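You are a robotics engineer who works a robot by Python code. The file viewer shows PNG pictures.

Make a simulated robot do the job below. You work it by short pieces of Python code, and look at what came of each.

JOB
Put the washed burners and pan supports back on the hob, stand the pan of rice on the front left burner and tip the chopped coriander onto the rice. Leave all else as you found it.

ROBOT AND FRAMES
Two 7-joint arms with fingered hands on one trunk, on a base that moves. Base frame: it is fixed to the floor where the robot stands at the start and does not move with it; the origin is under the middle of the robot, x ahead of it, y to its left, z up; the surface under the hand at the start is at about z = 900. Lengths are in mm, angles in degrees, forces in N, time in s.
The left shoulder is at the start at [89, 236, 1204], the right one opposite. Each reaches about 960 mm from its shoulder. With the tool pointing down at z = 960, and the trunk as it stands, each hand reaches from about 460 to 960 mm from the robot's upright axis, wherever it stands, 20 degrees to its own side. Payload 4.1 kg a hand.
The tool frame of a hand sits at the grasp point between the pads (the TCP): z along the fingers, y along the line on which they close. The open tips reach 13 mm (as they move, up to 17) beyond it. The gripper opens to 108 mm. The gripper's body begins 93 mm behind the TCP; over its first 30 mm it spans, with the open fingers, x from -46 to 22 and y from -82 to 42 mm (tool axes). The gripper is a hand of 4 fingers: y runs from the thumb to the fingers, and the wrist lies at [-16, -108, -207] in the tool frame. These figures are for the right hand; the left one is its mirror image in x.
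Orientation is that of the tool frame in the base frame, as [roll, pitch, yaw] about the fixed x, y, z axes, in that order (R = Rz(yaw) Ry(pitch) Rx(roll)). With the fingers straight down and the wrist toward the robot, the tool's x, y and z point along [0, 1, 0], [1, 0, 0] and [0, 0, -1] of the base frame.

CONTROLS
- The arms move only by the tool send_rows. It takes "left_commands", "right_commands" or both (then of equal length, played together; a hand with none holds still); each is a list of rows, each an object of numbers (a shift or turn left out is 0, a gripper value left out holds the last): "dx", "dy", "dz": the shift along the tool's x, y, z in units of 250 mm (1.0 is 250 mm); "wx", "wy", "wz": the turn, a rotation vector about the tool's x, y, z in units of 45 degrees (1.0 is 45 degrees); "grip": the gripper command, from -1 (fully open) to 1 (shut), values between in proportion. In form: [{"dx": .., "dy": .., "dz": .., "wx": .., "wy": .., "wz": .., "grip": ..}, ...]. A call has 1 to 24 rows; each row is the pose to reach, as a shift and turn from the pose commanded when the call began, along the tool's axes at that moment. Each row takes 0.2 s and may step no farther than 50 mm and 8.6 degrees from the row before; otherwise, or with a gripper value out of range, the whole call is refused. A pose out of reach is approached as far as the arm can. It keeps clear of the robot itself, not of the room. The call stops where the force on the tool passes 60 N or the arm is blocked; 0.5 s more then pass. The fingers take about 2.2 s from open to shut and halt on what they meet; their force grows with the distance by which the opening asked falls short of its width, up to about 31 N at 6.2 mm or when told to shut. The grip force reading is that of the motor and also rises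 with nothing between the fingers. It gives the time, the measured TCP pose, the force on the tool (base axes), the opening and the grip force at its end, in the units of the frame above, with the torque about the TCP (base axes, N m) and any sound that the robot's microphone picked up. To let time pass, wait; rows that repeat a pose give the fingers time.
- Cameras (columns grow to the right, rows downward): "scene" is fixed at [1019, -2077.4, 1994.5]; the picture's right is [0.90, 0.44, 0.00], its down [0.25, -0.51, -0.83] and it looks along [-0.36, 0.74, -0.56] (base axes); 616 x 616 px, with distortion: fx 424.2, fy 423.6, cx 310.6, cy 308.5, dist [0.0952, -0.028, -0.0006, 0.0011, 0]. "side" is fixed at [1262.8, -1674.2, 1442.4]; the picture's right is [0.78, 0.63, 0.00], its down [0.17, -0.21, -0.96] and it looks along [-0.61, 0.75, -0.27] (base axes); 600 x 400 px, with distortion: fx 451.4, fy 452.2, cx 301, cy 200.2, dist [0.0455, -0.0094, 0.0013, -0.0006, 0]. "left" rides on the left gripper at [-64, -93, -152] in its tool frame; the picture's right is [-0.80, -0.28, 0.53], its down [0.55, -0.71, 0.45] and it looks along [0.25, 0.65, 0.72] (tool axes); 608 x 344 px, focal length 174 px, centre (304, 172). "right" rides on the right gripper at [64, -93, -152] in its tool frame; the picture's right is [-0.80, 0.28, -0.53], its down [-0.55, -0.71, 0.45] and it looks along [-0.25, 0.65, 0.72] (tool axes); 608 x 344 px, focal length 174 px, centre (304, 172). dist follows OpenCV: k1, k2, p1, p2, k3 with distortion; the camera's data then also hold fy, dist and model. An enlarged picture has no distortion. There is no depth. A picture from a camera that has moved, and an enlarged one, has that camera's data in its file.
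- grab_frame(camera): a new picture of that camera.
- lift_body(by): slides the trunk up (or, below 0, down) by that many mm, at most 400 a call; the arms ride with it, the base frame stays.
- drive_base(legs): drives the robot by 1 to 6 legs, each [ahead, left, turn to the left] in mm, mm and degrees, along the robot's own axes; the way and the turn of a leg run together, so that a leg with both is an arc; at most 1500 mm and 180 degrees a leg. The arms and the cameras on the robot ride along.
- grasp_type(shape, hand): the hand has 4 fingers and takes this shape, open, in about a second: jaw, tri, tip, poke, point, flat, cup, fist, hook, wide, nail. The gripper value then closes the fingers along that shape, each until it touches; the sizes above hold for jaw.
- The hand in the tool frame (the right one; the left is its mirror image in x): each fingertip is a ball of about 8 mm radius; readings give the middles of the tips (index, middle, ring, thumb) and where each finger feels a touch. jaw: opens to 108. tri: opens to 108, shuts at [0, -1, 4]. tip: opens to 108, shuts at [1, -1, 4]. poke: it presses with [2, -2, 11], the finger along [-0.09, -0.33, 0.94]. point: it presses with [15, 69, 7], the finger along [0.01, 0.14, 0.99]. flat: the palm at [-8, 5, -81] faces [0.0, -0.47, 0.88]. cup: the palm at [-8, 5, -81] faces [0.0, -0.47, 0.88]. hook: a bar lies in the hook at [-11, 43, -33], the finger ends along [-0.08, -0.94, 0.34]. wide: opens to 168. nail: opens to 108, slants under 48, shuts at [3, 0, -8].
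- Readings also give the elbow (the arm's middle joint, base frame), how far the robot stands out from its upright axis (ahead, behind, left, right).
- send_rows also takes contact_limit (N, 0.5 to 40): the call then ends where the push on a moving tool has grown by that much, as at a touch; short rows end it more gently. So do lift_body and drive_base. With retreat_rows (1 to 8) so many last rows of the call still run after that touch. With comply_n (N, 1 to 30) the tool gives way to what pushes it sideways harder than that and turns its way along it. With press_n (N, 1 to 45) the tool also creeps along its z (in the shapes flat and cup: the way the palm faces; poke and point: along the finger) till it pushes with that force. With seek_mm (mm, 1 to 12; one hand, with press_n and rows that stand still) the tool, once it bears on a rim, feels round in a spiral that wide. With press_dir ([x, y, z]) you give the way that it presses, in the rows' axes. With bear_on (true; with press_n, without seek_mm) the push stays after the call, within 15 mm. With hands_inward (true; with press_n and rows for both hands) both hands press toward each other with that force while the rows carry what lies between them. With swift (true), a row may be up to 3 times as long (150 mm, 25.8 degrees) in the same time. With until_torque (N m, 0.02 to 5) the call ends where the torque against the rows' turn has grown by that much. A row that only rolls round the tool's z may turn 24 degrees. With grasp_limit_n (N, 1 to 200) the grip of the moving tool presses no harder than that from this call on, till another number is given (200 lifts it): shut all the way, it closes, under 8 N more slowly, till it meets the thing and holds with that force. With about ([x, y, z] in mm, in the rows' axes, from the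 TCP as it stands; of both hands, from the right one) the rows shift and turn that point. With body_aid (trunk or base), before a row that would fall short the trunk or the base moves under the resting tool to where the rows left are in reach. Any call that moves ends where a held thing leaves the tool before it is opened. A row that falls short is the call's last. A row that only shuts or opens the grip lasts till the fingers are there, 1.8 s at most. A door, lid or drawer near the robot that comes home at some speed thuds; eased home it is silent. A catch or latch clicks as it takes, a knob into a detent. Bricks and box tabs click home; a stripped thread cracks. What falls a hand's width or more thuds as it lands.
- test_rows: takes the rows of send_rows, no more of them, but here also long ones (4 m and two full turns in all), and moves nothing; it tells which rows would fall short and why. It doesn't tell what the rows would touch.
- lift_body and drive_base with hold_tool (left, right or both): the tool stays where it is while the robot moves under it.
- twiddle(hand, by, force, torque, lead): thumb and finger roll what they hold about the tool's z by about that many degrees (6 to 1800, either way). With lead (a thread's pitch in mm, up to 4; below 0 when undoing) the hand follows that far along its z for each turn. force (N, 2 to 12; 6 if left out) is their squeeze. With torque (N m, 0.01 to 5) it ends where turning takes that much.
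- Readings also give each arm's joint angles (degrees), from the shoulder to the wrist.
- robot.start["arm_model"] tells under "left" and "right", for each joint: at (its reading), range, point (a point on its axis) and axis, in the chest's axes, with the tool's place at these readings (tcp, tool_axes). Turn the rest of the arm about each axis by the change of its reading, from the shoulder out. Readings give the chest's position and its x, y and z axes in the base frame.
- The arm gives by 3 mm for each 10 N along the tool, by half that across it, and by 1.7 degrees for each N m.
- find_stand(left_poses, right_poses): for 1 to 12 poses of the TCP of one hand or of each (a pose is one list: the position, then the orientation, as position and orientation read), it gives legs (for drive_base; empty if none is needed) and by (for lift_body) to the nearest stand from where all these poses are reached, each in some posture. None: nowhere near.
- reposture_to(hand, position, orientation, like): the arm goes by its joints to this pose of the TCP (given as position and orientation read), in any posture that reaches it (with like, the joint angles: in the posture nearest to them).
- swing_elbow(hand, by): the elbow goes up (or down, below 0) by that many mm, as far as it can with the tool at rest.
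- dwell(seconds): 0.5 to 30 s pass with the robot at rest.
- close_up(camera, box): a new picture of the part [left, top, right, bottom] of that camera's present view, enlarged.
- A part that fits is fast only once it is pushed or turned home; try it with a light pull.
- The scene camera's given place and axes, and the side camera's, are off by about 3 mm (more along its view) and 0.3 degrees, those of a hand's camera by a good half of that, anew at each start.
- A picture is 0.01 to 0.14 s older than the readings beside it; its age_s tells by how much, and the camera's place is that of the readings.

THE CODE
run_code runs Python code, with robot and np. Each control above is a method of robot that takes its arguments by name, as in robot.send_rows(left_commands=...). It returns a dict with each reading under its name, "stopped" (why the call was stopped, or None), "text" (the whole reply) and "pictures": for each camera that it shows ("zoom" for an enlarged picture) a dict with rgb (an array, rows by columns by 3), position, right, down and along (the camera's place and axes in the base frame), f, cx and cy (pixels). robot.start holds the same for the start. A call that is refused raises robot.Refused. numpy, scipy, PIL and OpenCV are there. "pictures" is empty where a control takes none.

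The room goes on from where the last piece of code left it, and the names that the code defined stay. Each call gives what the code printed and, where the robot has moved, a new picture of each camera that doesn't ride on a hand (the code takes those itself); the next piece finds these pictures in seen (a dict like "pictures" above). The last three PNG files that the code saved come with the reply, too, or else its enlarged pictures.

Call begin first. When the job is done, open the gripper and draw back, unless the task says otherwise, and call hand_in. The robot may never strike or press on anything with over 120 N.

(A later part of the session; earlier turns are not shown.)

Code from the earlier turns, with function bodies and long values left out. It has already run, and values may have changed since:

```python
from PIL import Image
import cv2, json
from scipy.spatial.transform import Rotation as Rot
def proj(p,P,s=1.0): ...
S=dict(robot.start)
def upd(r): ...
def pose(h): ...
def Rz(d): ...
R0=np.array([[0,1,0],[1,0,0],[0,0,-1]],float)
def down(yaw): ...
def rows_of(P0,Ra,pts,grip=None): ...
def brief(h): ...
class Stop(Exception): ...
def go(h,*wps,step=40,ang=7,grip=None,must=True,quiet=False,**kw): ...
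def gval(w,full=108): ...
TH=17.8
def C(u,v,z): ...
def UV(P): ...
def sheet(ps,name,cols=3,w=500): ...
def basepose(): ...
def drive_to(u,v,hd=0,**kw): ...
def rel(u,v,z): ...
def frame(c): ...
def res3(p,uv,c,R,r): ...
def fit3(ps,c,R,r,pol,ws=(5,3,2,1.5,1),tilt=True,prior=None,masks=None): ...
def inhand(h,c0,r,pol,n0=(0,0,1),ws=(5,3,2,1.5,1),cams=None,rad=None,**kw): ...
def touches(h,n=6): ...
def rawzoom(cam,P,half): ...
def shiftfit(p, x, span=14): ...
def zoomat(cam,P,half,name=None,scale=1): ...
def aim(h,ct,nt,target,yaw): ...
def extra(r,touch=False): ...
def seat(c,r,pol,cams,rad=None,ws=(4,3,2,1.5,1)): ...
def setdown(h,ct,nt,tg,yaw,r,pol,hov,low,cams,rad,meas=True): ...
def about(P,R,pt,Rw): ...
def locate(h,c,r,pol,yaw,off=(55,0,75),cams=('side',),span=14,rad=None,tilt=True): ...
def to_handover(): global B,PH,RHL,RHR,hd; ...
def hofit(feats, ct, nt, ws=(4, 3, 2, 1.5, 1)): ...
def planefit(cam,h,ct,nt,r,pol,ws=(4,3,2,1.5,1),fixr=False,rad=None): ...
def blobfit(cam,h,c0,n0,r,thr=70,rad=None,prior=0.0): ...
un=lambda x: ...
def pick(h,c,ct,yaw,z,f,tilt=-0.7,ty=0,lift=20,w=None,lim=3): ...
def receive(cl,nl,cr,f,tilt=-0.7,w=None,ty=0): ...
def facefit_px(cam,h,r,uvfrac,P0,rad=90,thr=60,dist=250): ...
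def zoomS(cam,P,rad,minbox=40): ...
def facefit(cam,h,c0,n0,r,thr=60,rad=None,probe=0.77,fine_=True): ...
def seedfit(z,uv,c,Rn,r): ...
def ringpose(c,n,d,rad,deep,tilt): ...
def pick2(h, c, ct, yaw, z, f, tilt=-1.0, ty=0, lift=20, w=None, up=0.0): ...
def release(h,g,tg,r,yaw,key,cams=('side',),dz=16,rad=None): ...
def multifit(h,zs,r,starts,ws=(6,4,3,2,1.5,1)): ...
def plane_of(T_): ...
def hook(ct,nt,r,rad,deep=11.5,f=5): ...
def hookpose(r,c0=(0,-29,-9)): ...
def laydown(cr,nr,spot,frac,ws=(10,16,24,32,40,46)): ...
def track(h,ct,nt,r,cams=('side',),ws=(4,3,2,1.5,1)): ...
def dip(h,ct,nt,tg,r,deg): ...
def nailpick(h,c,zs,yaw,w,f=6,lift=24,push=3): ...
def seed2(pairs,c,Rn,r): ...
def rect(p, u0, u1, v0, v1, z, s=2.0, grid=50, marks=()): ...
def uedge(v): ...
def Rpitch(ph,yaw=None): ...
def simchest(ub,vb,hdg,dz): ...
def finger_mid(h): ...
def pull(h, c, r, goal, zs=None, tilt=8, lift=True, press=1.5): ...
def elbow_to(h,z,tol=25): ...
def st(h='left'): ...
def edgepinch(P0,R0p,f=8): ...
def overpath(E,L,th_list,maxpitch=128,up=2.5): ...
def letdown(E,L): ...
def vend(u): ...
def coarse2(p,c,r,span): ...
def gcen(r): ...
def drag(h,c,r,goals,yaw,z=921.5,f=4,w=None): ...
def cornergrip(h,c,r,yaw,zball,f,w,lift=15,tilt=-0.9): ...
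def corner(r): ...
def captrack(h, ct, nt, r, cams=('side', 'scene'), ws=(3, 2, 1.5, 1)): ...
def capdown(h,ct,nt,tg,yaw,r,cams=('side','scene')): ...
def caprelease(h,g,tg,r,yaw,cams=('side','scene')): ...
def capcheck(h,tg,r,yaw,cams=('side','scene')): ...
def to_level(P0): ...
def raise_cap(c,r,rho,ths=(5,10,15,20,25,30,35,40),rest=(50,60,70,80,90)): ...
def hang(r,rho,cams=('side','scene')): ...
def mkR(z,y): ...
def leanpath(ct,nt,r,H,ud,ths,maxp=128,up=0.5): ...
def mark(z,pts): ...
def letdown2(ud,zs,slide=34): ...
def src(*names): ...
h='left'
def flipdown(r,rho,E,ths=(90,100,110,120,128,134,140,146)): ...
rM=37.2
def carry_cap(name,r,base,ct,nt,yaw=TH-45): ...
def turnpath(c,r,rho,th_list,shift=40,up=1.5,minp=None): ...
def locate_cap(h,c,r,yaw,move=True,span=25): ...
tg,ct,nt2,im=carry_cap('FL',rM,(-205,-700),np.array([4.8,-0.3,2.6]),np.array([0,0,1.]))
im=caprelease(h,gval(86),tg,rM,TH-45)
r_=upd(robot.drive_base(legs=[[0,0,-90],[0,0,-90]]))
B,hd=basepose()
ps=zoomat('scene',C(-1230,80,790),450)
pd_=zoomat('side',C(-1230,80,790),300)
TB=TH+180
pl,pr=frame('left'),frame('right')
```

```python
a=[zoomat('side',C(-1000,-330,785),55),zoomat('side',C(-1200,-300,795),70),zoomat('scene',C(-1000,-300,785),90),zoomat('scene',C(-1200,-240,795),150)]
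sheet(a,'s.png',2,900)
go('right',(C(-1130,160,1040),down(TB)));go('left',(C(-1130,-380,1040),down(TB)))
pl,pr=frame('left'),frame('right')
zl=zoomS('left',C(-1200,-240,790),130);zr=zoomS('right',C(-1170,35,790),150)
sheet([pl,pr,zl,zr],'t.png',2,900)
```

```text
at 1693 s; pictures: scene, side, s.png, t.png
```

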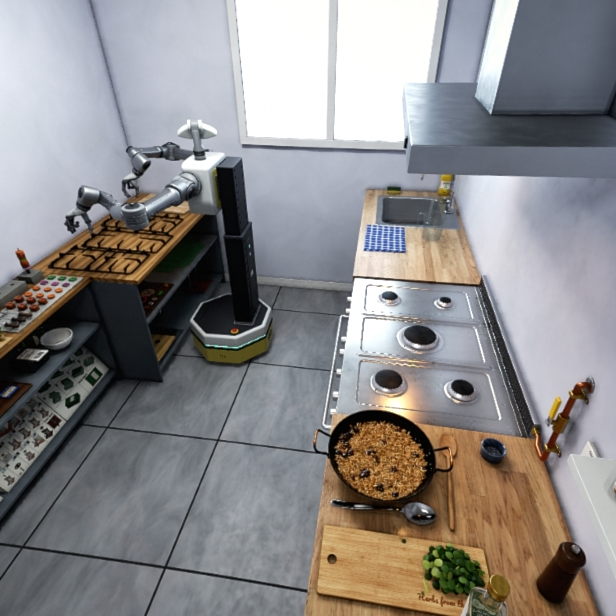

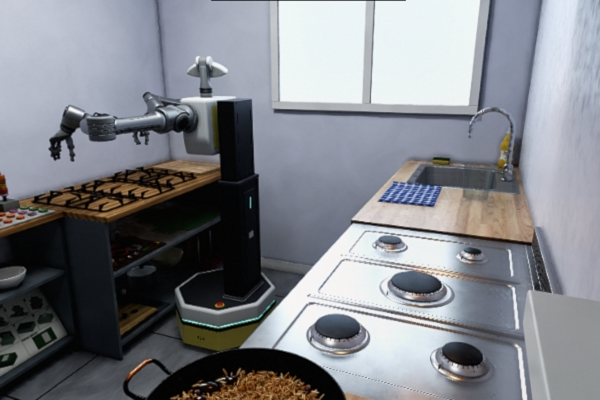

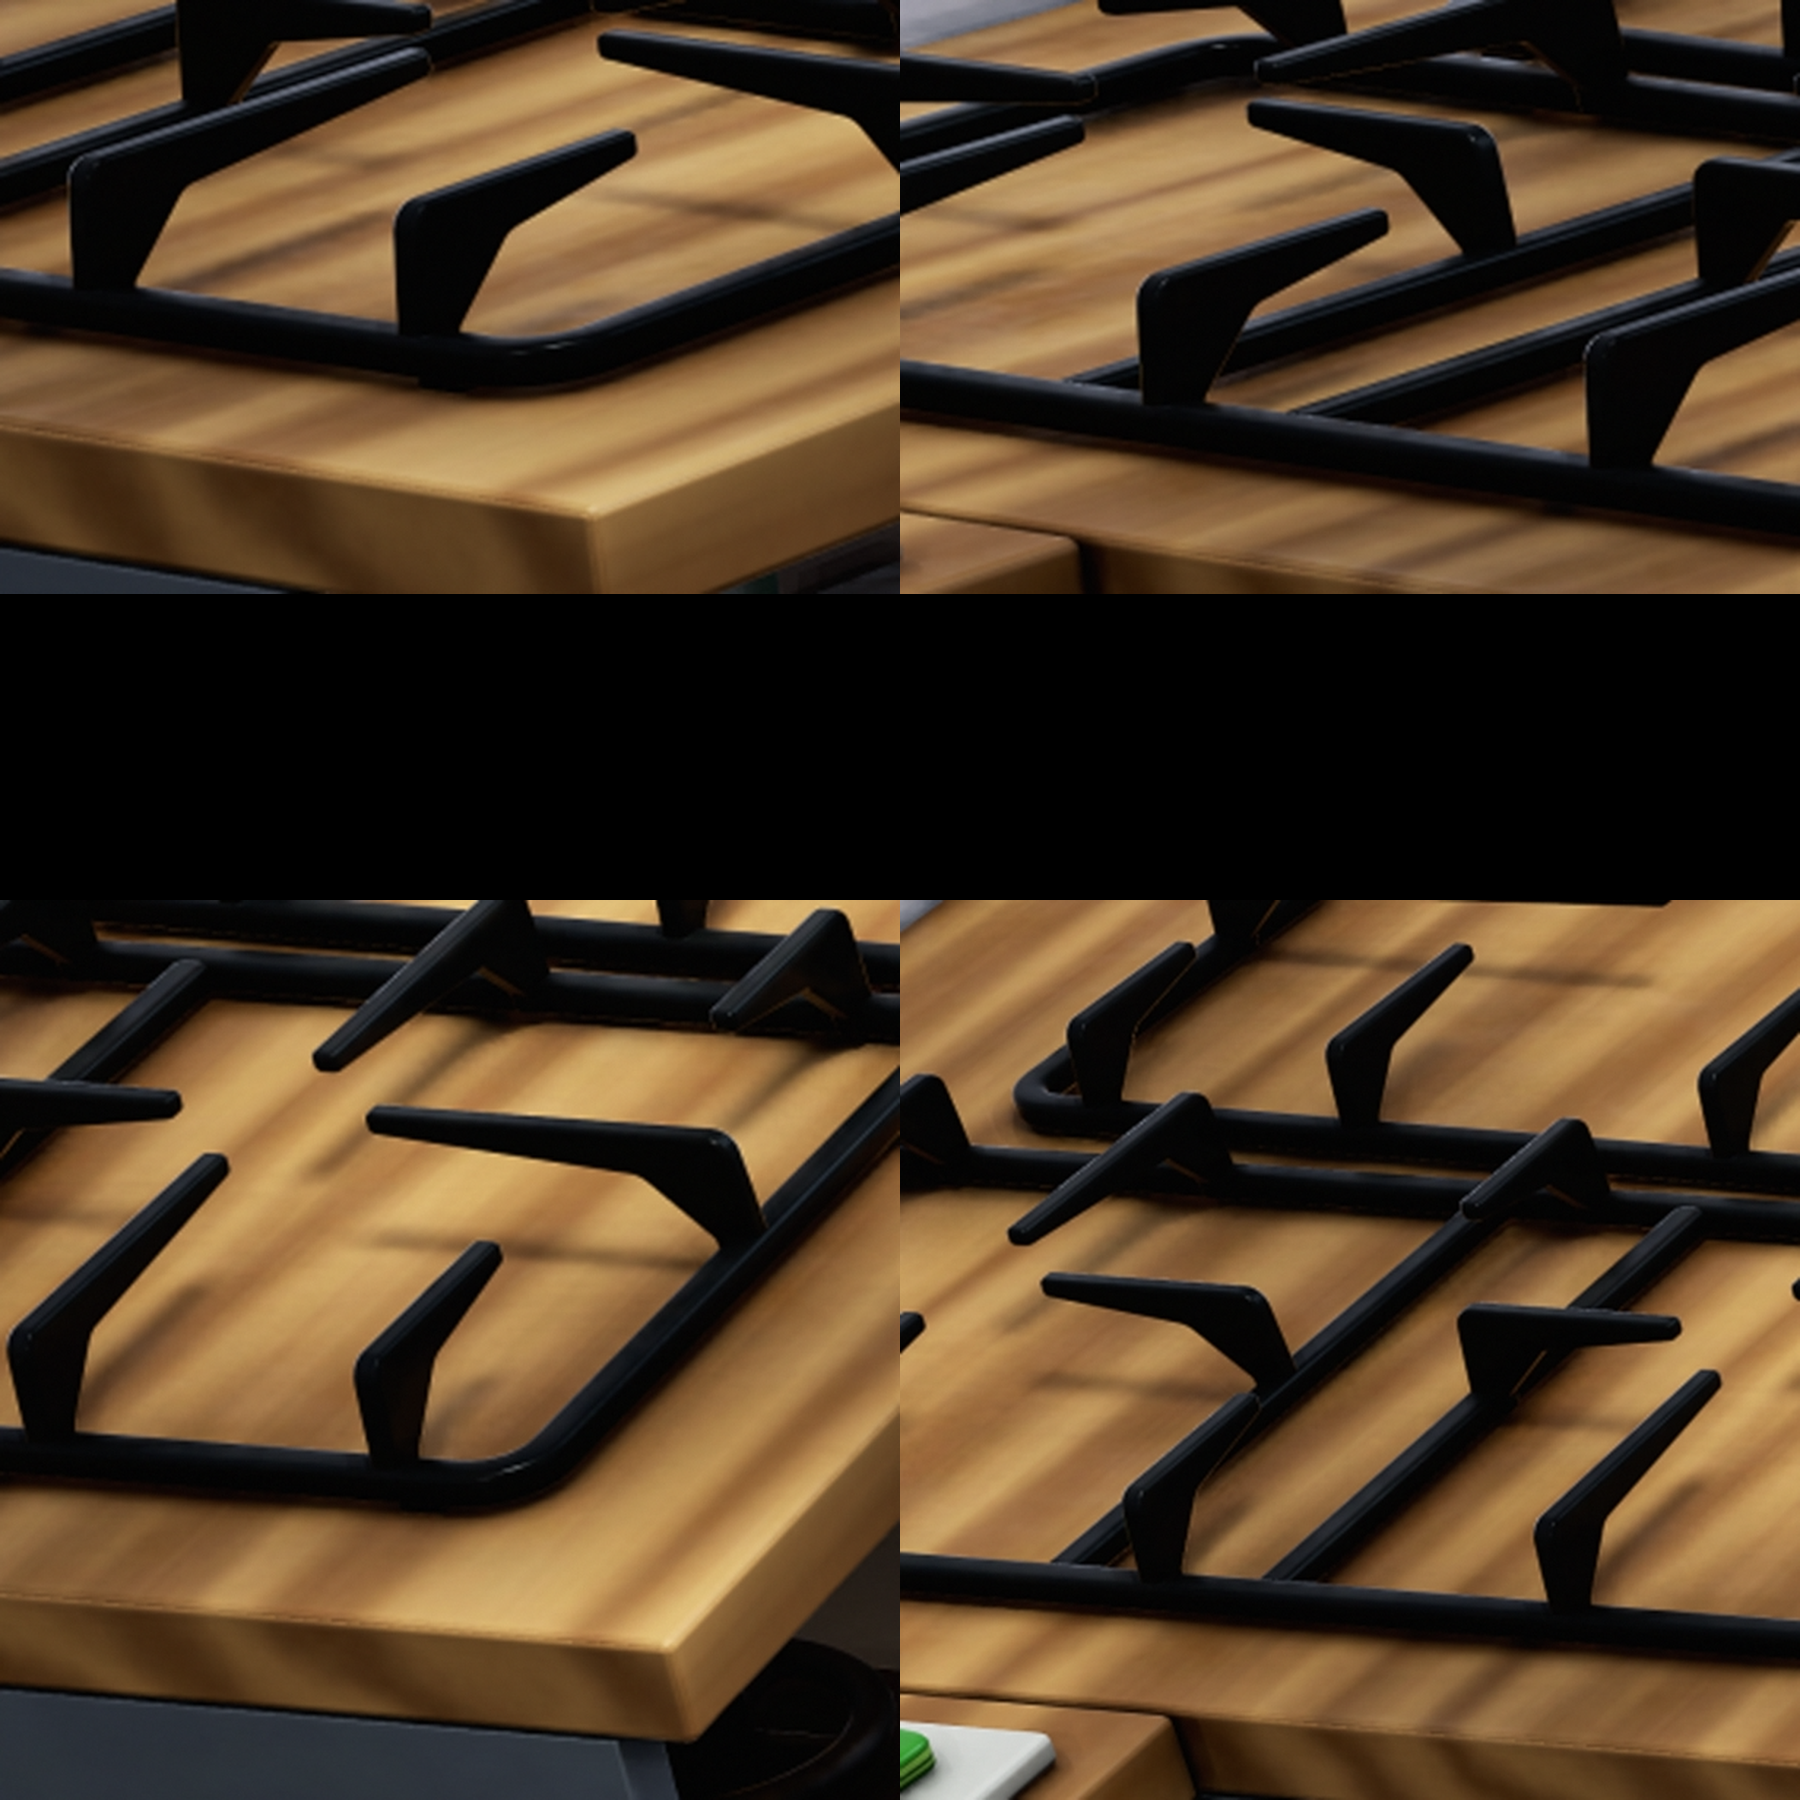

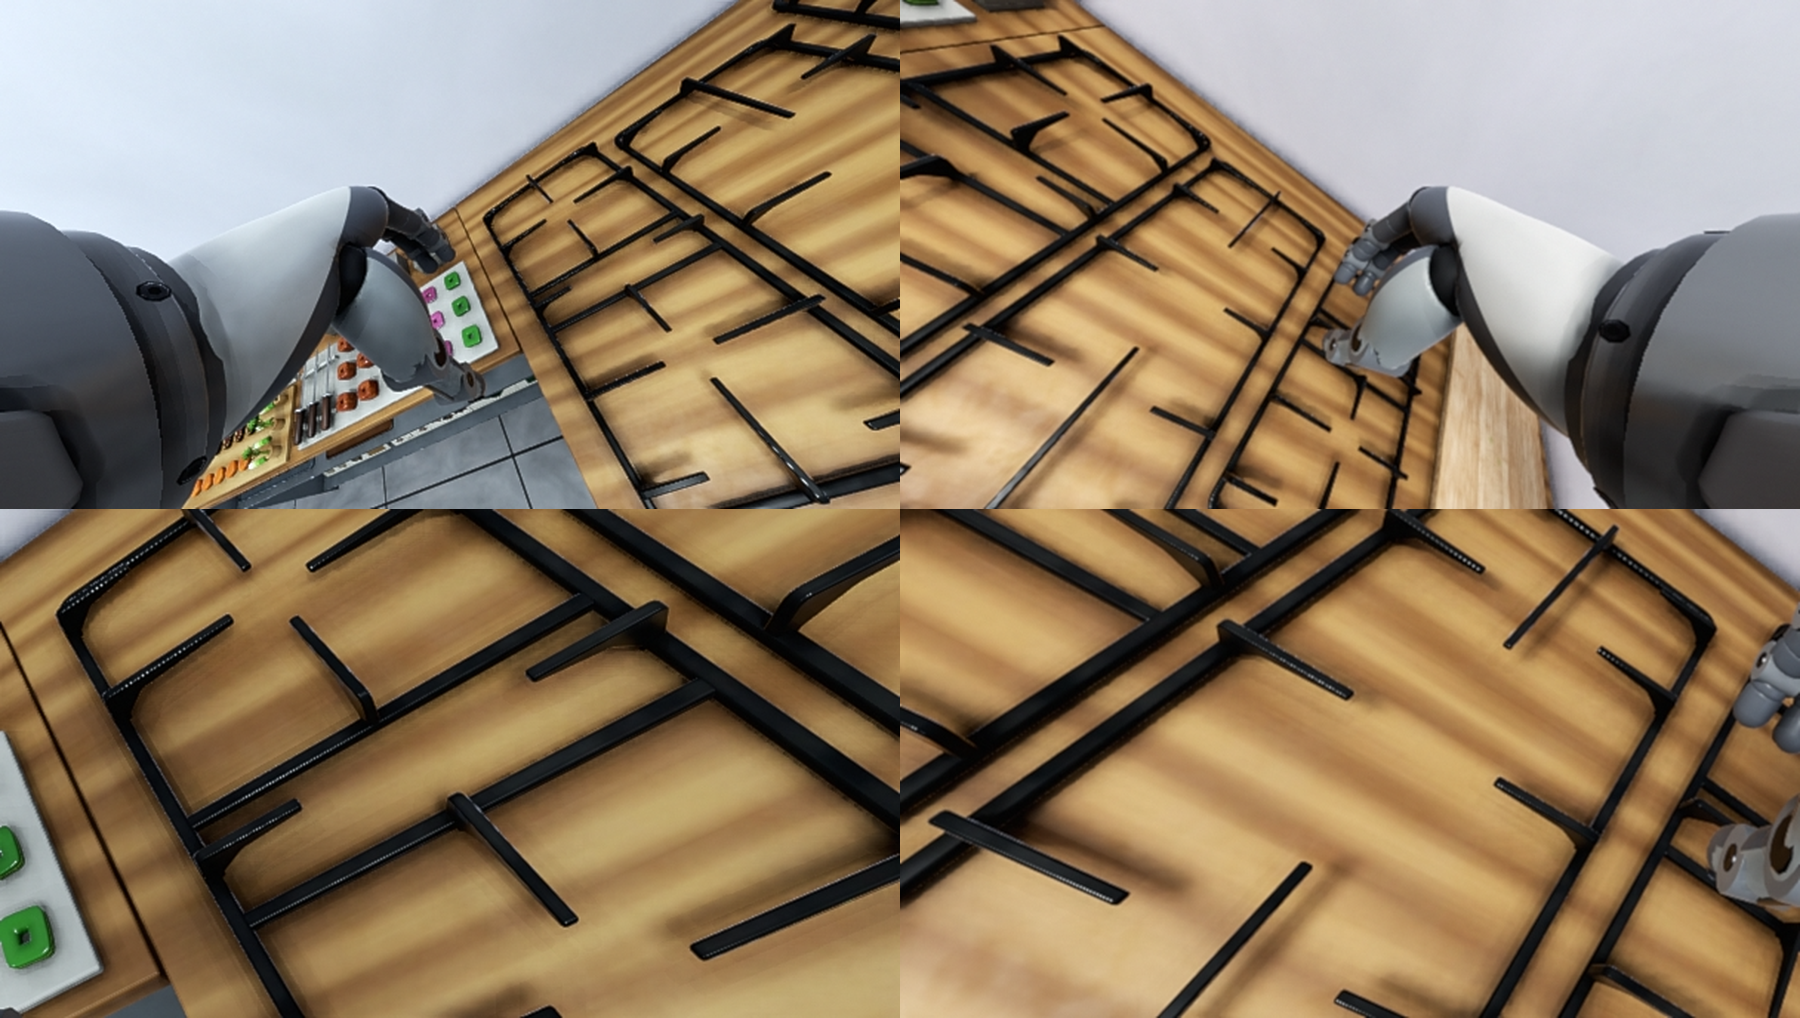

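```python
from scipy.optimize import minimize
from scipy.ndimage import gaussian_filter
GP=dict(a=240.,b=122.,rc=18.,wf=11.,z0=2.5,z1=13.,H=44.,t=6.,xc=31.5,xb=124.,xe=220.,Ls=96.,Lm=60.,Le=60.,Lend=90.,Lx=66.,Wm=80.,Ws=65.,Wend=160.,xw=124.,gs=26.,gh=13.)
def prism(poly,o,e1,e2,e3,t):
    A=np.array([o+e1*p[0]+e2*p[1]-e3*t/2 for p in poly]);B=A+e3*t;n=len(A)
    return [A,B]+[np.array([A[i],A[(i+1)%n],B[(i+1)%n],B[i]]) for i in range(n)]
def fins(kind,g):
    F=[]
    for sy in(1,-1):
        for x,L in ([(0,g['Lm']),(g['xb'],g['Ls']),(-g['xb'],g['Ls'])] if kind=='two' else [(0,g['Wm']),(g['xw'],g['Ws']),(-g['xw'],g['Ws'])])+[(g['xe'],g['Le']),(-g['xe'],g['Le'])]:
            F.append((np.array([x,sy*g['b'],0.]),np.array([0,-sy,0.]),L))
    for sx in(1,-1):
        F.append((np.array([sx*g['a'],0,0.]),np.array([-sx,0,0.]),g['Lend'] if kind=='two' else g['Wend']))
        if kind=='two':F.append((np.array([sx*g['xc'],0,0.]),np.array([sx,0,0.]),g['Lx']))
    return F
def smodel(kind,g):
    Z=np.array([0,0,1.]);faces=[];a,b,rc=g['a'],g['b'],g['rc'];cl=[]
    for k,(sx,sy) in enumerate([(1,1),(-1,1),(-1,-1),(1,-1)]):
        for an in np.radians(np.array([0,30,60,90])+90*k):
            n=np.array([np.cos(an),np.sin(an),0]);cl.append((np.array([sx*(a-rc),sy*(b-rc),0])+n*rc,n))
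    w=g['wf']/2;c=2.2;sec=[(-w+c,g['z0']),(w-c,g['z0']),(w,g['z0']+c),(w,g['z1']-c),(w-c,g['z1']),(-w+c,g['z1']),(-w,g['z1']-c),(-w,g['z0']+c)]
    rings=[np.array([p+n*s+Z*z for s,z in sec]) for p,n in cl];hull=[np.r_[rings[i],rings[(i+1)%16]] for i in range(16)]
    if kind=='two':
        for sx in(1,-1): hull.append(np.array([[sx*g['xc']+dx,y,z] for dx in(-3.6,3.6) for y in(-b,b) for z in(g['z0']+1,g['z1']-1)]))
    H=g['H']
    for o,d,L in fins(kind,g):
        n=np.cross(Z,d)
        for poly in ([(-4,g['z1']-2),(-1,H-2),(2,H),(g['gs'],H),(g['gs'],H-g['gh']),(8,g['z1']-2)],[(g['gs']-1,H),(L,H),(L,H-5.5),(g['gs']-1,H-g['gh'])]):
            hull.append(np.array([o+d*s+Z*z+n*q*g['t']/2 for s,z in poly for q in(-1,1)]))
    return hull
def srender(p,hull,c,R,ss=2):
    Hh,Wd=p['rgb'].shape[:2];m=np.zeros((Hh*ss,Wd*ss),np.uint8);allp=np.concatenate(hull)@R.T+c
    dep=(allp-p['position'])@p['along'];uv=(proj(p,allp)+0.5)*ss-0.5;i=0
    for h_ in hull:
        q=uv[i:i+len(h_)];ok=dep[i:i+len(h_)].min()>20;i+=len(h_)
        if ok and np.abs(q).max()<20000: cv2.fillConvexPoly(m,cv2.convexHull((q*16).astype(np.int32)),255,cv2.LINE_8,4)
    return cv2.resize(m,(Wd,Hh),interpolation=cv2.INTER_AREA).astype(np.float32)/255
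def darkm(p,lo=35,hi=85):
    g=np.asarray(p['rgb']).astype(np.float32).max(2);return np.clip((hi-g)/(hi-lo),0,1)
def sover(p,L):
    im=np.asarray(p['rgb']).astype(np.uint8).copy();k=2;im=cv2.resize(im,None,fx=k,fy=k,interpolation=cv2.INTER_CUBIC)
    for hull,c,R in L:
        m=cv2.resize(srender(p,hull,c,R),None,fx=k,fy=k,interpolation=cv2.INTER_LINEAR)>0.5
        e=m^cv2.erode(m.astype(np.uint8),np.ones((2,2),np.uint8)).astype(bool);im[e]=(0,255,255)
    return im
ZT=771.
SUP={'A':['two',-1195,-239,-0.5],'B':['wok',-1166,38,-1.3],'C':['two',-1213,335,-4.5]}
def spose(x): return C(x[0],x[1],ZT),Rz(TH+x[2])
L=[(smodel(v[0],GP),*spose(v[1:])) for v in SUP.values()]
sheet([sover(zl,L),sover(zr,L),sover(pl,L),sover(pr,L)],'s.png',2,950)
```

```text
at 1693 s; pictures: s.png
```

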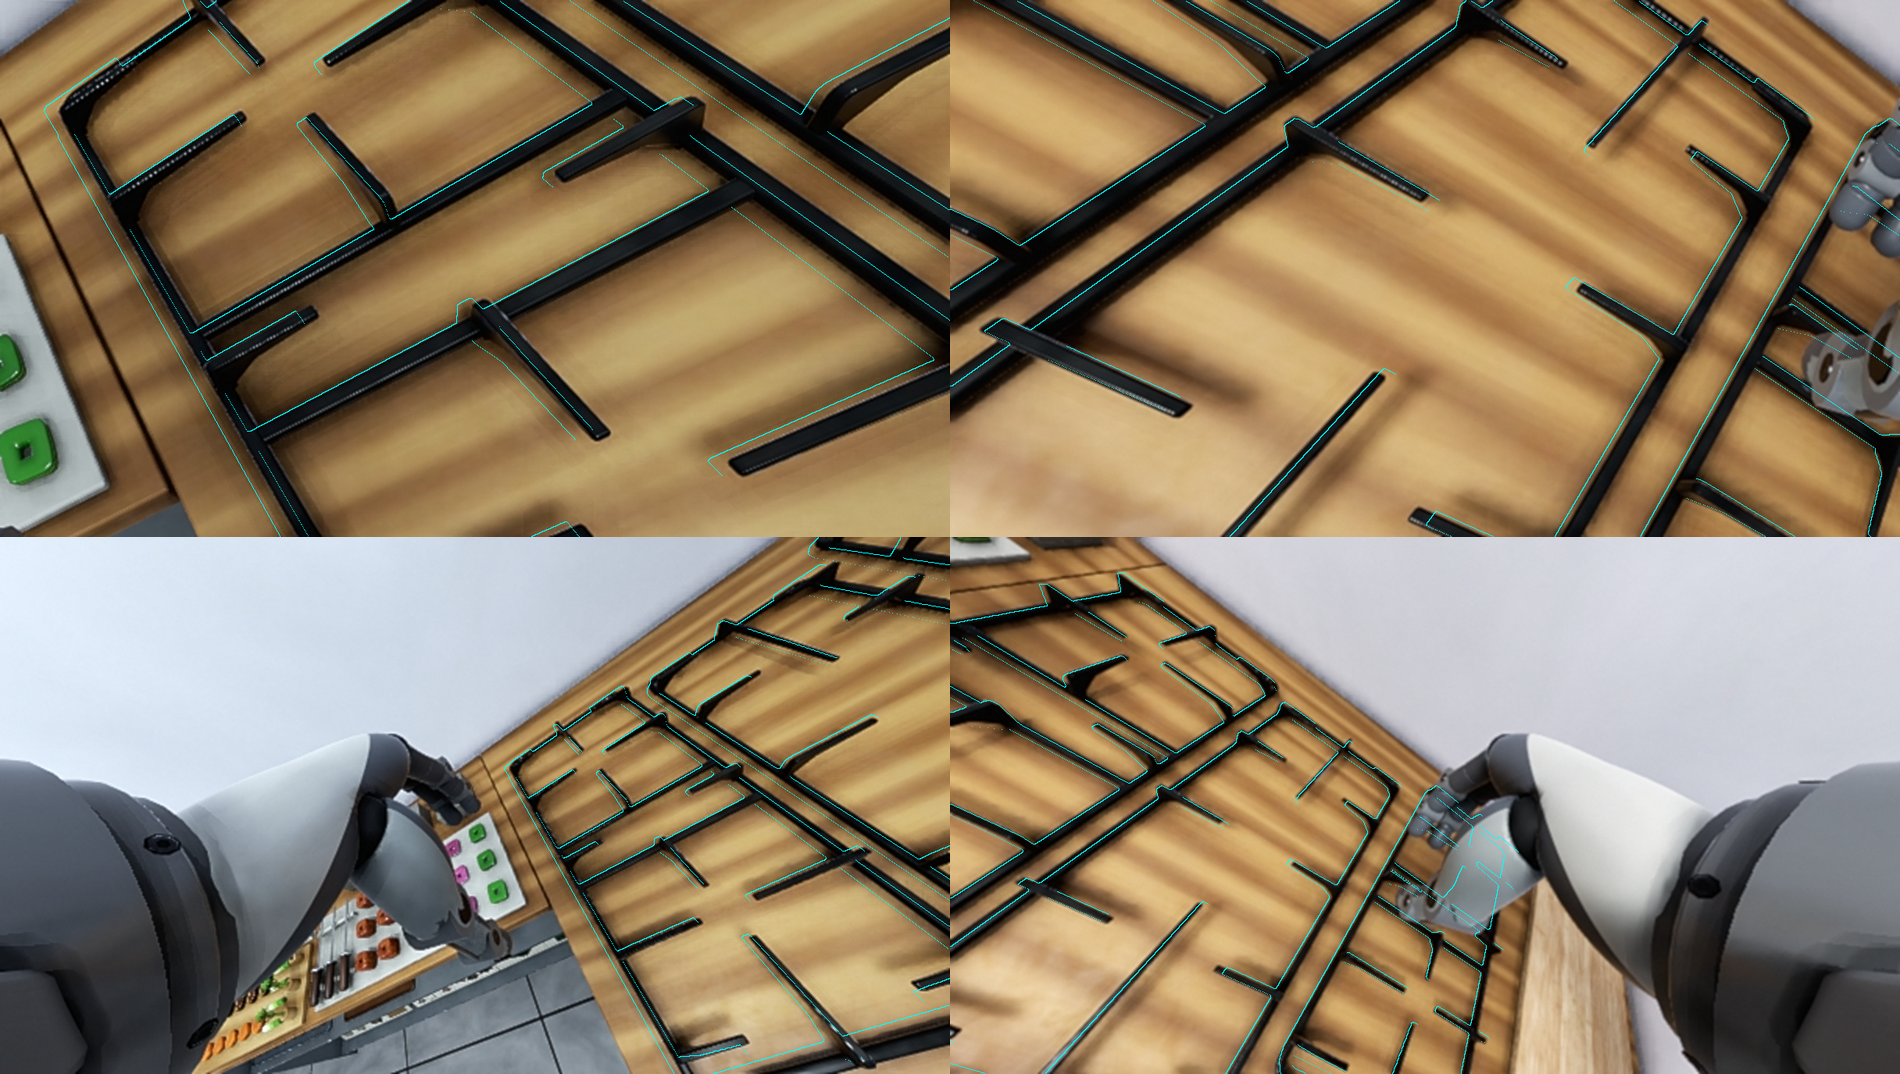

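```python
V=[zl,zr]+a
def views(h,pts,rad=130):
    out=[]
    for q in pts:
        try: out.append(zoomS(h,q,rad))
        except Exception as e: print('skip',e)
    return out
V+=views('left',[C(-1080,-240,790),C(-1330,-240,790),C(-1250,38,790)])+views('right',[C(-1050,0,790),C(-1300,38,790),C(-1250,-240,790)])
go('right',(C(-1120,480,1040),down(TB)));go('left',(C(-1120,-110,1040),down(TB)))
V+=views('left',[C(-1060,38,790),C(-1290,38,790),C(-1250,335,790)])+views('right',[C(-1090,335,790),C(-1330,335,790),C(-1210,335,790)])
keys=['a','b','wf','z1','H','t','xc','xb','xe','Ls','Lm','Le','Lend','Lx','Wm','Ws','Wend','xw','gs','gh']
def unpack(x):
    g=dict(GP);g.update({k:x[10+i] for i,k in enumerate(keys)});m={k:smodel(k,g) for k in('two','wok')}
    return g,[(m[SUP[n][0]],C(x[3*i],x[3*i+1],x[9]),Rz(TH+x[3*i+2]*0.3)) for i,n in enumerate('ABC')]
DM=[darkm(p) for p in V]
def resid(x,sig,W):
    g,L=unpack(x);out=[]
    for p,d,w in zip(V,DM,W):
        m=np.max([srender(p,*l) for l in L],0);out.append((cv2.GaussianBlur(m-d,(0,0),sig))[::3,::3][w])
    return np.concatenate(out)
def gn(f,x,steps,its=3,lam=1e-3):
    for it in range(its):
        r0=f(x);J=np.stack([(f(x+np.eye(len(x))[i]*steps[i])-f(x-np.eye(len(x))[i]*steps[i]))/(2*steps[i]) for i in range(len(x))],1)
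        A=J.T@J;x=x-np.linalg.solve(A+lam*np.diag(np.diag(A))+1e-6*np.eye(len(x)),J.T@r0)
    return x,float(np.sqrt(np.mean(f(x)**2)))
x=np.array([SUP[n][i]/(0.3 if i==3 else 1) for n in 'ABC' for i in(1,2,3)]+[ZT]+[GP[k] for k in keys],float)
def wmask(x,k):
    g,L=unpack(x);return [cv2.dilate((np.max([srender(p,*l) for l in L],0)>0.3).astype(np.uint8),np.ones((k,k),np.uint8))[::3,::3]>0 for p in V]
import time;t0=time.time();W=wmask(x,31)
xx,e=gn(lambda y:resid(np.r_[y,x[10:]],6,W),x[:10],np.ones(10),2);x[:10]=xx;print(x[:10],e,time.time()-t0)
g,L=unpack(x);sheet([sover(p,L) for p in V],'s.png',4,480)
```

```text
[-1194.9  -236.6    -2.1 -1164.5    38.4    -5.8 -1209.6   334.5   -17.1   774.7] 0.1648963987827301 6.435998916625977
at 1699 s; pictures: scene, side
```

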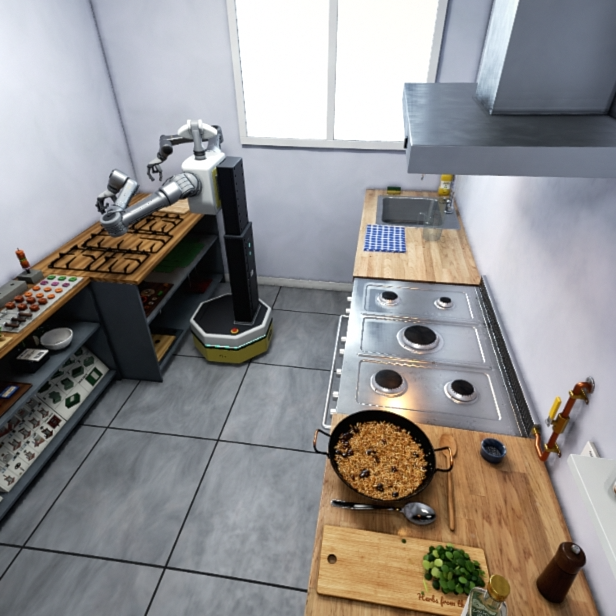

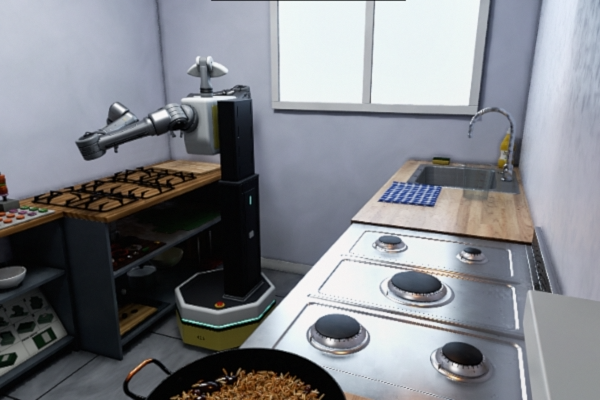

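```python
fixed=[2,3,4,5];n0=10+len(keys)
def shifted(p,du,dv): q=dict(p);q['cx']=p['cx']+du;q['cy']=p['cy']+dv;return q
V0=list(V)
def resid2(y,sig,W):
    global V
    V=[shifted(p,*y[n0+2*fixed.index(i):n0+2*fixed.index(i)+2]*2) if i in fixed else p for i,p in enumerate(V0)]
    return np.r_[resid(y[:n0],sig,W),(y[10:n0]-[GP[k] for k in keys])*0.05]
y=np.r_[x,np.zeros(8)];W=wmask(x,31)
yy,e=gn(lambda q:resid2(np.r_[y[:n0],q],8,W),y[n0:],np.ones(8),3);y[n0:]=yy;print(yy,e)
y,e=gn(lambda q:resid2(q,4,W),y,np.ones(len(y))*0.7,2);W=wmask(y[:n0],17)
y,e=gn(lambda q:resid2(q,2,W),y,np.ones(len(y))*0.5,2)
print(y[:10],y[n0:],e,{k:round(y[10+i],1) for i,k in enumerate(keys)})
g,L=unpack(y[:n0]);sheet([sover(V[i],L) for i in(0,1,2,3,7,12,15,16)],'s.png',2,800)
```

```text
[ 0.2 -1.2  1.3 -0.3 -3.   0.5 -2.5  0.9] 0.1369888887173866
[-1193.1  -234.5    -1.2 -1163.8    38.4    -5.9 -1208.9   333.4   -17.1   777.5] [-3.7  4.  -4.1  4.3 -5.8  4.3 -5.7  4.3] 0.1941729564716904 {'a': np.float64(241.9), 'b': np.float64(120.8), 'wf': np.float64(11.1), 'z1': np.float64(13.8), 'H': np.float64(40.9), 't': np.float64(4.0), 'xc': np.float64(32.2), 'xb': np.float64(123.9), 'xe': np.float64(211.7), 'Ls': np.float64(93.8), 'Lm': np.float64(60.9), 'Le': np.float64(59.6), 'Lend': np.float64(91.4), 'Lx': np.float64(65.7), 'Wm': np.float64(72.8), 'Ws': np.float64(70.0), 'Wend': np.float64(157.8), 'xw': np.float64(123.6), 'gs': np.float64(25.0), 'gh': np.float64(10.6)}
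at 1699 s; pictures: none, as the robot has not moved
```

```python
sheet([sover(V[i],L) for i in(0,1,2,3,7,12,15,16)],'s.png',3,640)
```

```text
at 1699 s; pictures: s.png
```

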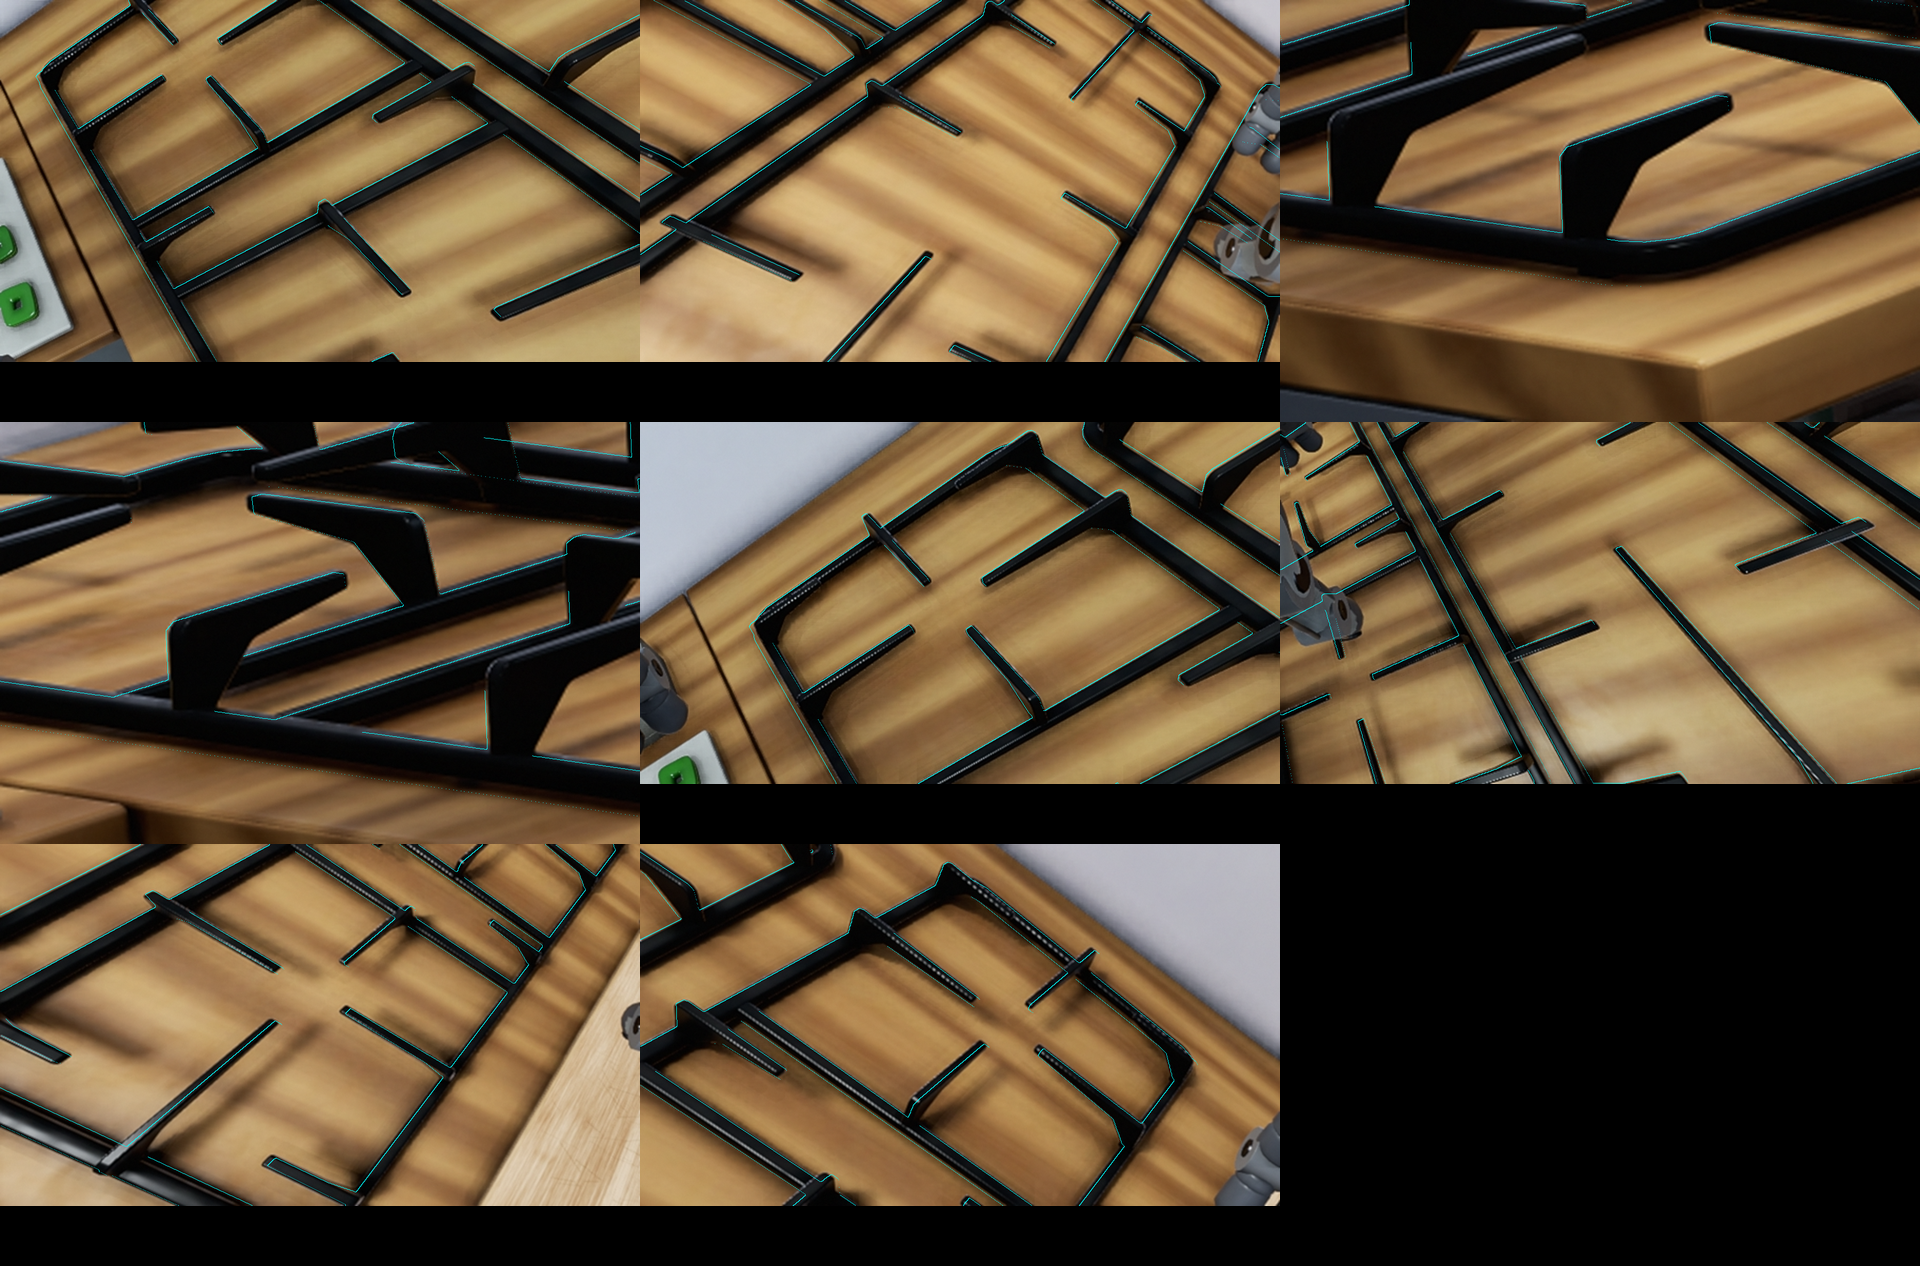

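```python
GP.update({k:float(y[10+i]) for i,k in enumerate(keys)});ZT=float(y[9])
for i,n in enumerate('ABC'): SUP[n][1:]=[y[3*i],y[3*i+1],y[3*i+2]*0.3]
def handmask(p,h):
    # pixels of a hand-camera picture that its own hand may cover
    P,R=pose(h);sg=1 if h=='left' else -1;m=np.zeros(p['rgb'].shape[:2],np.uint8)
    ft=np.array(S[h+'_fingertips']);pts=[ft[k]+d for k in(0,1,3) for d in np.r_[np.eye(3),-np.eye(3)]*14]+[np.array([sg*x_,y_,z_]) for x_ in(-27,50) for y_ in(-60,60) for z_ in(-60,-95)]
    q=np.array(pts)@R.T+P;q=q[(q-p['position'])@p['along']>8];uv=np.clip(proj(p,q),-8000,8000)
    cv2.fillConvexPoly(m,cv2.convexHull(uv.astype(np.int32)),1);return m>0
def sview(h,q,rad=130):
    z=zoomS(h,q,rad);z['mask']=~handmask(z,h);return z
def sfit(hull,c,R,Vs,dof=(0,1,2,5),sigs=(6,3,2),others=(),lohi=(35,85)):
    D=[darkm(p,*lohi) for p in Vs];dof=list(dof)
    def un(x):
        f=np.zeros(6);f[dof]=x;return c+f[:3],Rot.from_rotvec(f[3:]*0.005).as_matrix()@R
    x=np.zeros(len(dof));O=[np.max([srender(p,*o) for o in others],0) if others else 0 for p in Vs]
    for sig in sigs:
        Wm=[(cv2.dilate((srender(p,hull,*un(x))>0.3).astype(np.uint8),np.ones((int(4*sig+5),)*2,np.uint8))>0) for p in Vs]
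        def f(x): 
            cc,RR=un(x);return np.concatenate([cv2.GaussianBlur((np.maximum(srender(p,hull,cc,RR),o)-d)*p.get('mask',1),(0,0),sig)[::2,::2][w[::2,::2]] for p,d,w,o in zip(Vs,D,Wm,O)])
        x,e=gn(f,x,np.ones(len(x))*0.6,2)
    cc,RR=un(x);print('support',UV(cc),'yaw',round(np.degrees(np.arctan2(RR[1,0],RR[0,0]))-TH,2),'tilt(u,v)',np.degrees(UV(RR[:,2])[:2]),'e',round(e,3));return cc,RR
GW=dict(GP);VH=[p for i,p in enumerate(V0) if i not in fixed];DH=[darkm(p) for p in VH]
def fw(q):
    g=dict(GP);g.update(b=q[0],Wm=q[1],Ws=q[2]);ga=dict(GP);ga.update(b=q[3],Ls=q[4],Lm=q[5],Le=q[5]);mw,mt=smodel('wok',g),smodel('two',ga)
    L=[(mt if n!='B' else mw,C(SUP[n][1],q[6+i],q[9]),Rz(TH+SUP[n][3])) for i,n in enumerate('ABC')]
    return np.concatenate([cv2.GaussianBlur(np.max([srender(p,*l) for l in L],0)-d,(0,0),3)[::3,::3][w] for p,d,w in zip(VH,DH,[w for i,w in enumerate(W) if i not in fixed])])
q,e=gn(fw,np.array([124,76,72,120.5,93,60,SUP['A'][2],SUP['B'][2],SUP['C'][2],ZT]),np.ones(10)*0.6,3);print(q,e)
GW.update(b=q[0],Wm=q[1],Ws=q[2]);GP.update(b=q[3],Ls=q[4],Lm=q[5],Le=q[5]);ZT=q[9]
for i,n in enumerate('ABC'): SUP[n][2]=q[6+i]
GG={'two':GP,'wok':GW};MOD={k:smodel(k,GG[k]) for k in GG}
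def sgrips(kind,c,R,s=44,zt=28):
    # R: support axes with x pointing away from the robot; returns the two TCP poses
    b=GG[kind]['b'];return {'left':(c+R@[-123.8,b-s,zt],R@R0),'right':(c+R@[123.8,-(b-s),zt],R@R0)}
def go2(Wl,Wr,step=25,ang=4,grip=None,must=True,**kw):
    Pl,Rl=pose('left');Pr,Rr=pose('right');pl_,pr_=[],[];A=[(Pl,Rl),(Pr,Rr)]
    for wl,wr in zip(Wl,Wr):
        n=max(1,*[int(np.ceil(max(np.linalg.norm(w[0]-a[0])/step,np.degrees(Rot.from_matrix(a[1].T@w[1]).magnitude())/ang))) for w,a in zip((wl,wr),A)])
        for w,a,o in zip((wl,wr),A,(pl_,pr_)):
            v=Rot.from_matrix(a[1].T@w[1]).as_rotvec()
            o+=[(a[0]+(w[0]-a[0])*k/n,a[1]@Rot.from_rotvec(v*k/n).as_matrix()) for k in range(1,n+1)]
        A=[wl,wr]
    while pl_:
        cl,cr,pl_,pr_=pl_[:22],pr_[:22],pl_[22:],pr_[22:]
        r=upd(robot.send_rows(left_commands=rows_of(Pl,Rl,cl,grip),right_commands=rows_of(Pr,Rr,cr,grip),**kw));extra(r)
        if r['stopped']:
            if must: brief('left');brief('right');raise Stop(r['stopped'])
            break
        (Pl,Rl),(Pr,Rr)=cl[-1],cr[-1]
    return r
def both(G,dz=0,**kw): return go2([(G['left'][0]+[0,0,dz],G['left'][1])],[(G['right'][0]+[0,0,dz],G['right'][1])],**kw)
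def shift2(d,**kw): return go2([(pose('left')[0]+d,pose('left')[1])],[(pose('right')[0]+d,pose('right')[1])],**kw)
def grip2(g,n=1,**kw): r=upd(robot.send_rows(left_commands=[{'grip':g}]*n,right_commands=[{'grip':g}]*n,**kw));extra(r);return r
print(R0,SUP,ZT)
go2([(rel(600,200,1020),down(TB))],[(rel(700,-200,1020),down(TB))],step=40)
drive_to(-505,-235,179.6)
kind='two';cs,Rs=C(SUP['A'][1],SUP['A'][2],ZT),Rz(TB+SUP['A'][3]);G=sgrips(kind,cs,Rs)
both(G,70,step=35,grip=gval(30));st('left');st('right')
Vs=[sview('left',cs+Rs@[x_,y_,20],100) for x_,y_ in[(-130,-40),(30,-30)]]+[sview('right',cs+Rs@[x_,y_,20],100) for x_,y_ in[(130,40),(60,100)]]
oth=[(MOD['wok'],*spose(SUP['B'][1:]))]
cs,Rs=sfit(MOD[kind],cs,Rs,Vs,others=oth)
sheet([sover(p,[(MOD[kind],cs,Rs)]) for p in Vs],'s.png',2,900)
```

```text
[ 122.3   73.1   71.2  119.3   92.6   59.3 -233.9   38.8  332.8  777.5] 0.17122997343540192
[[ 0.  1.  0.]
 [ 1.  0.  0.]
 [ 0.  0. -1.]] {'A': ['two', np.float64(-1193.0590103671755), np.float64(-233.9369667017885), np.float64(-0.35507312289154863)], 'B': ['wok', np.float64(-1163.7933352299528), np.float64(38.79836153487795), np.float64(-1.7726072022729562)], 'C': ['two', np.float64(-1208.862654733872), np.float64(332.8463710824329), np.float64(-5.130339394100018)]} 777.4991820106327
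base [-505.4 -239.1] -179.9
[ 44  36 -65 123  18 -95  81] elbow [-860. -646. 1010.] tcp [-1070.  -312.   875.] trunk 1224.2
[  70   29  -61   55 -132   59 -134] elbow [-963.   79. 1140.] tcp [-1316.  -158.   876.] trunk 1224.2
support [-1193.3  -233.7   774.8] yaw -180.94 tilt(u,v) [0. 0.] e 0.266
at 1706 s; pictures: scene, side, s.png
```

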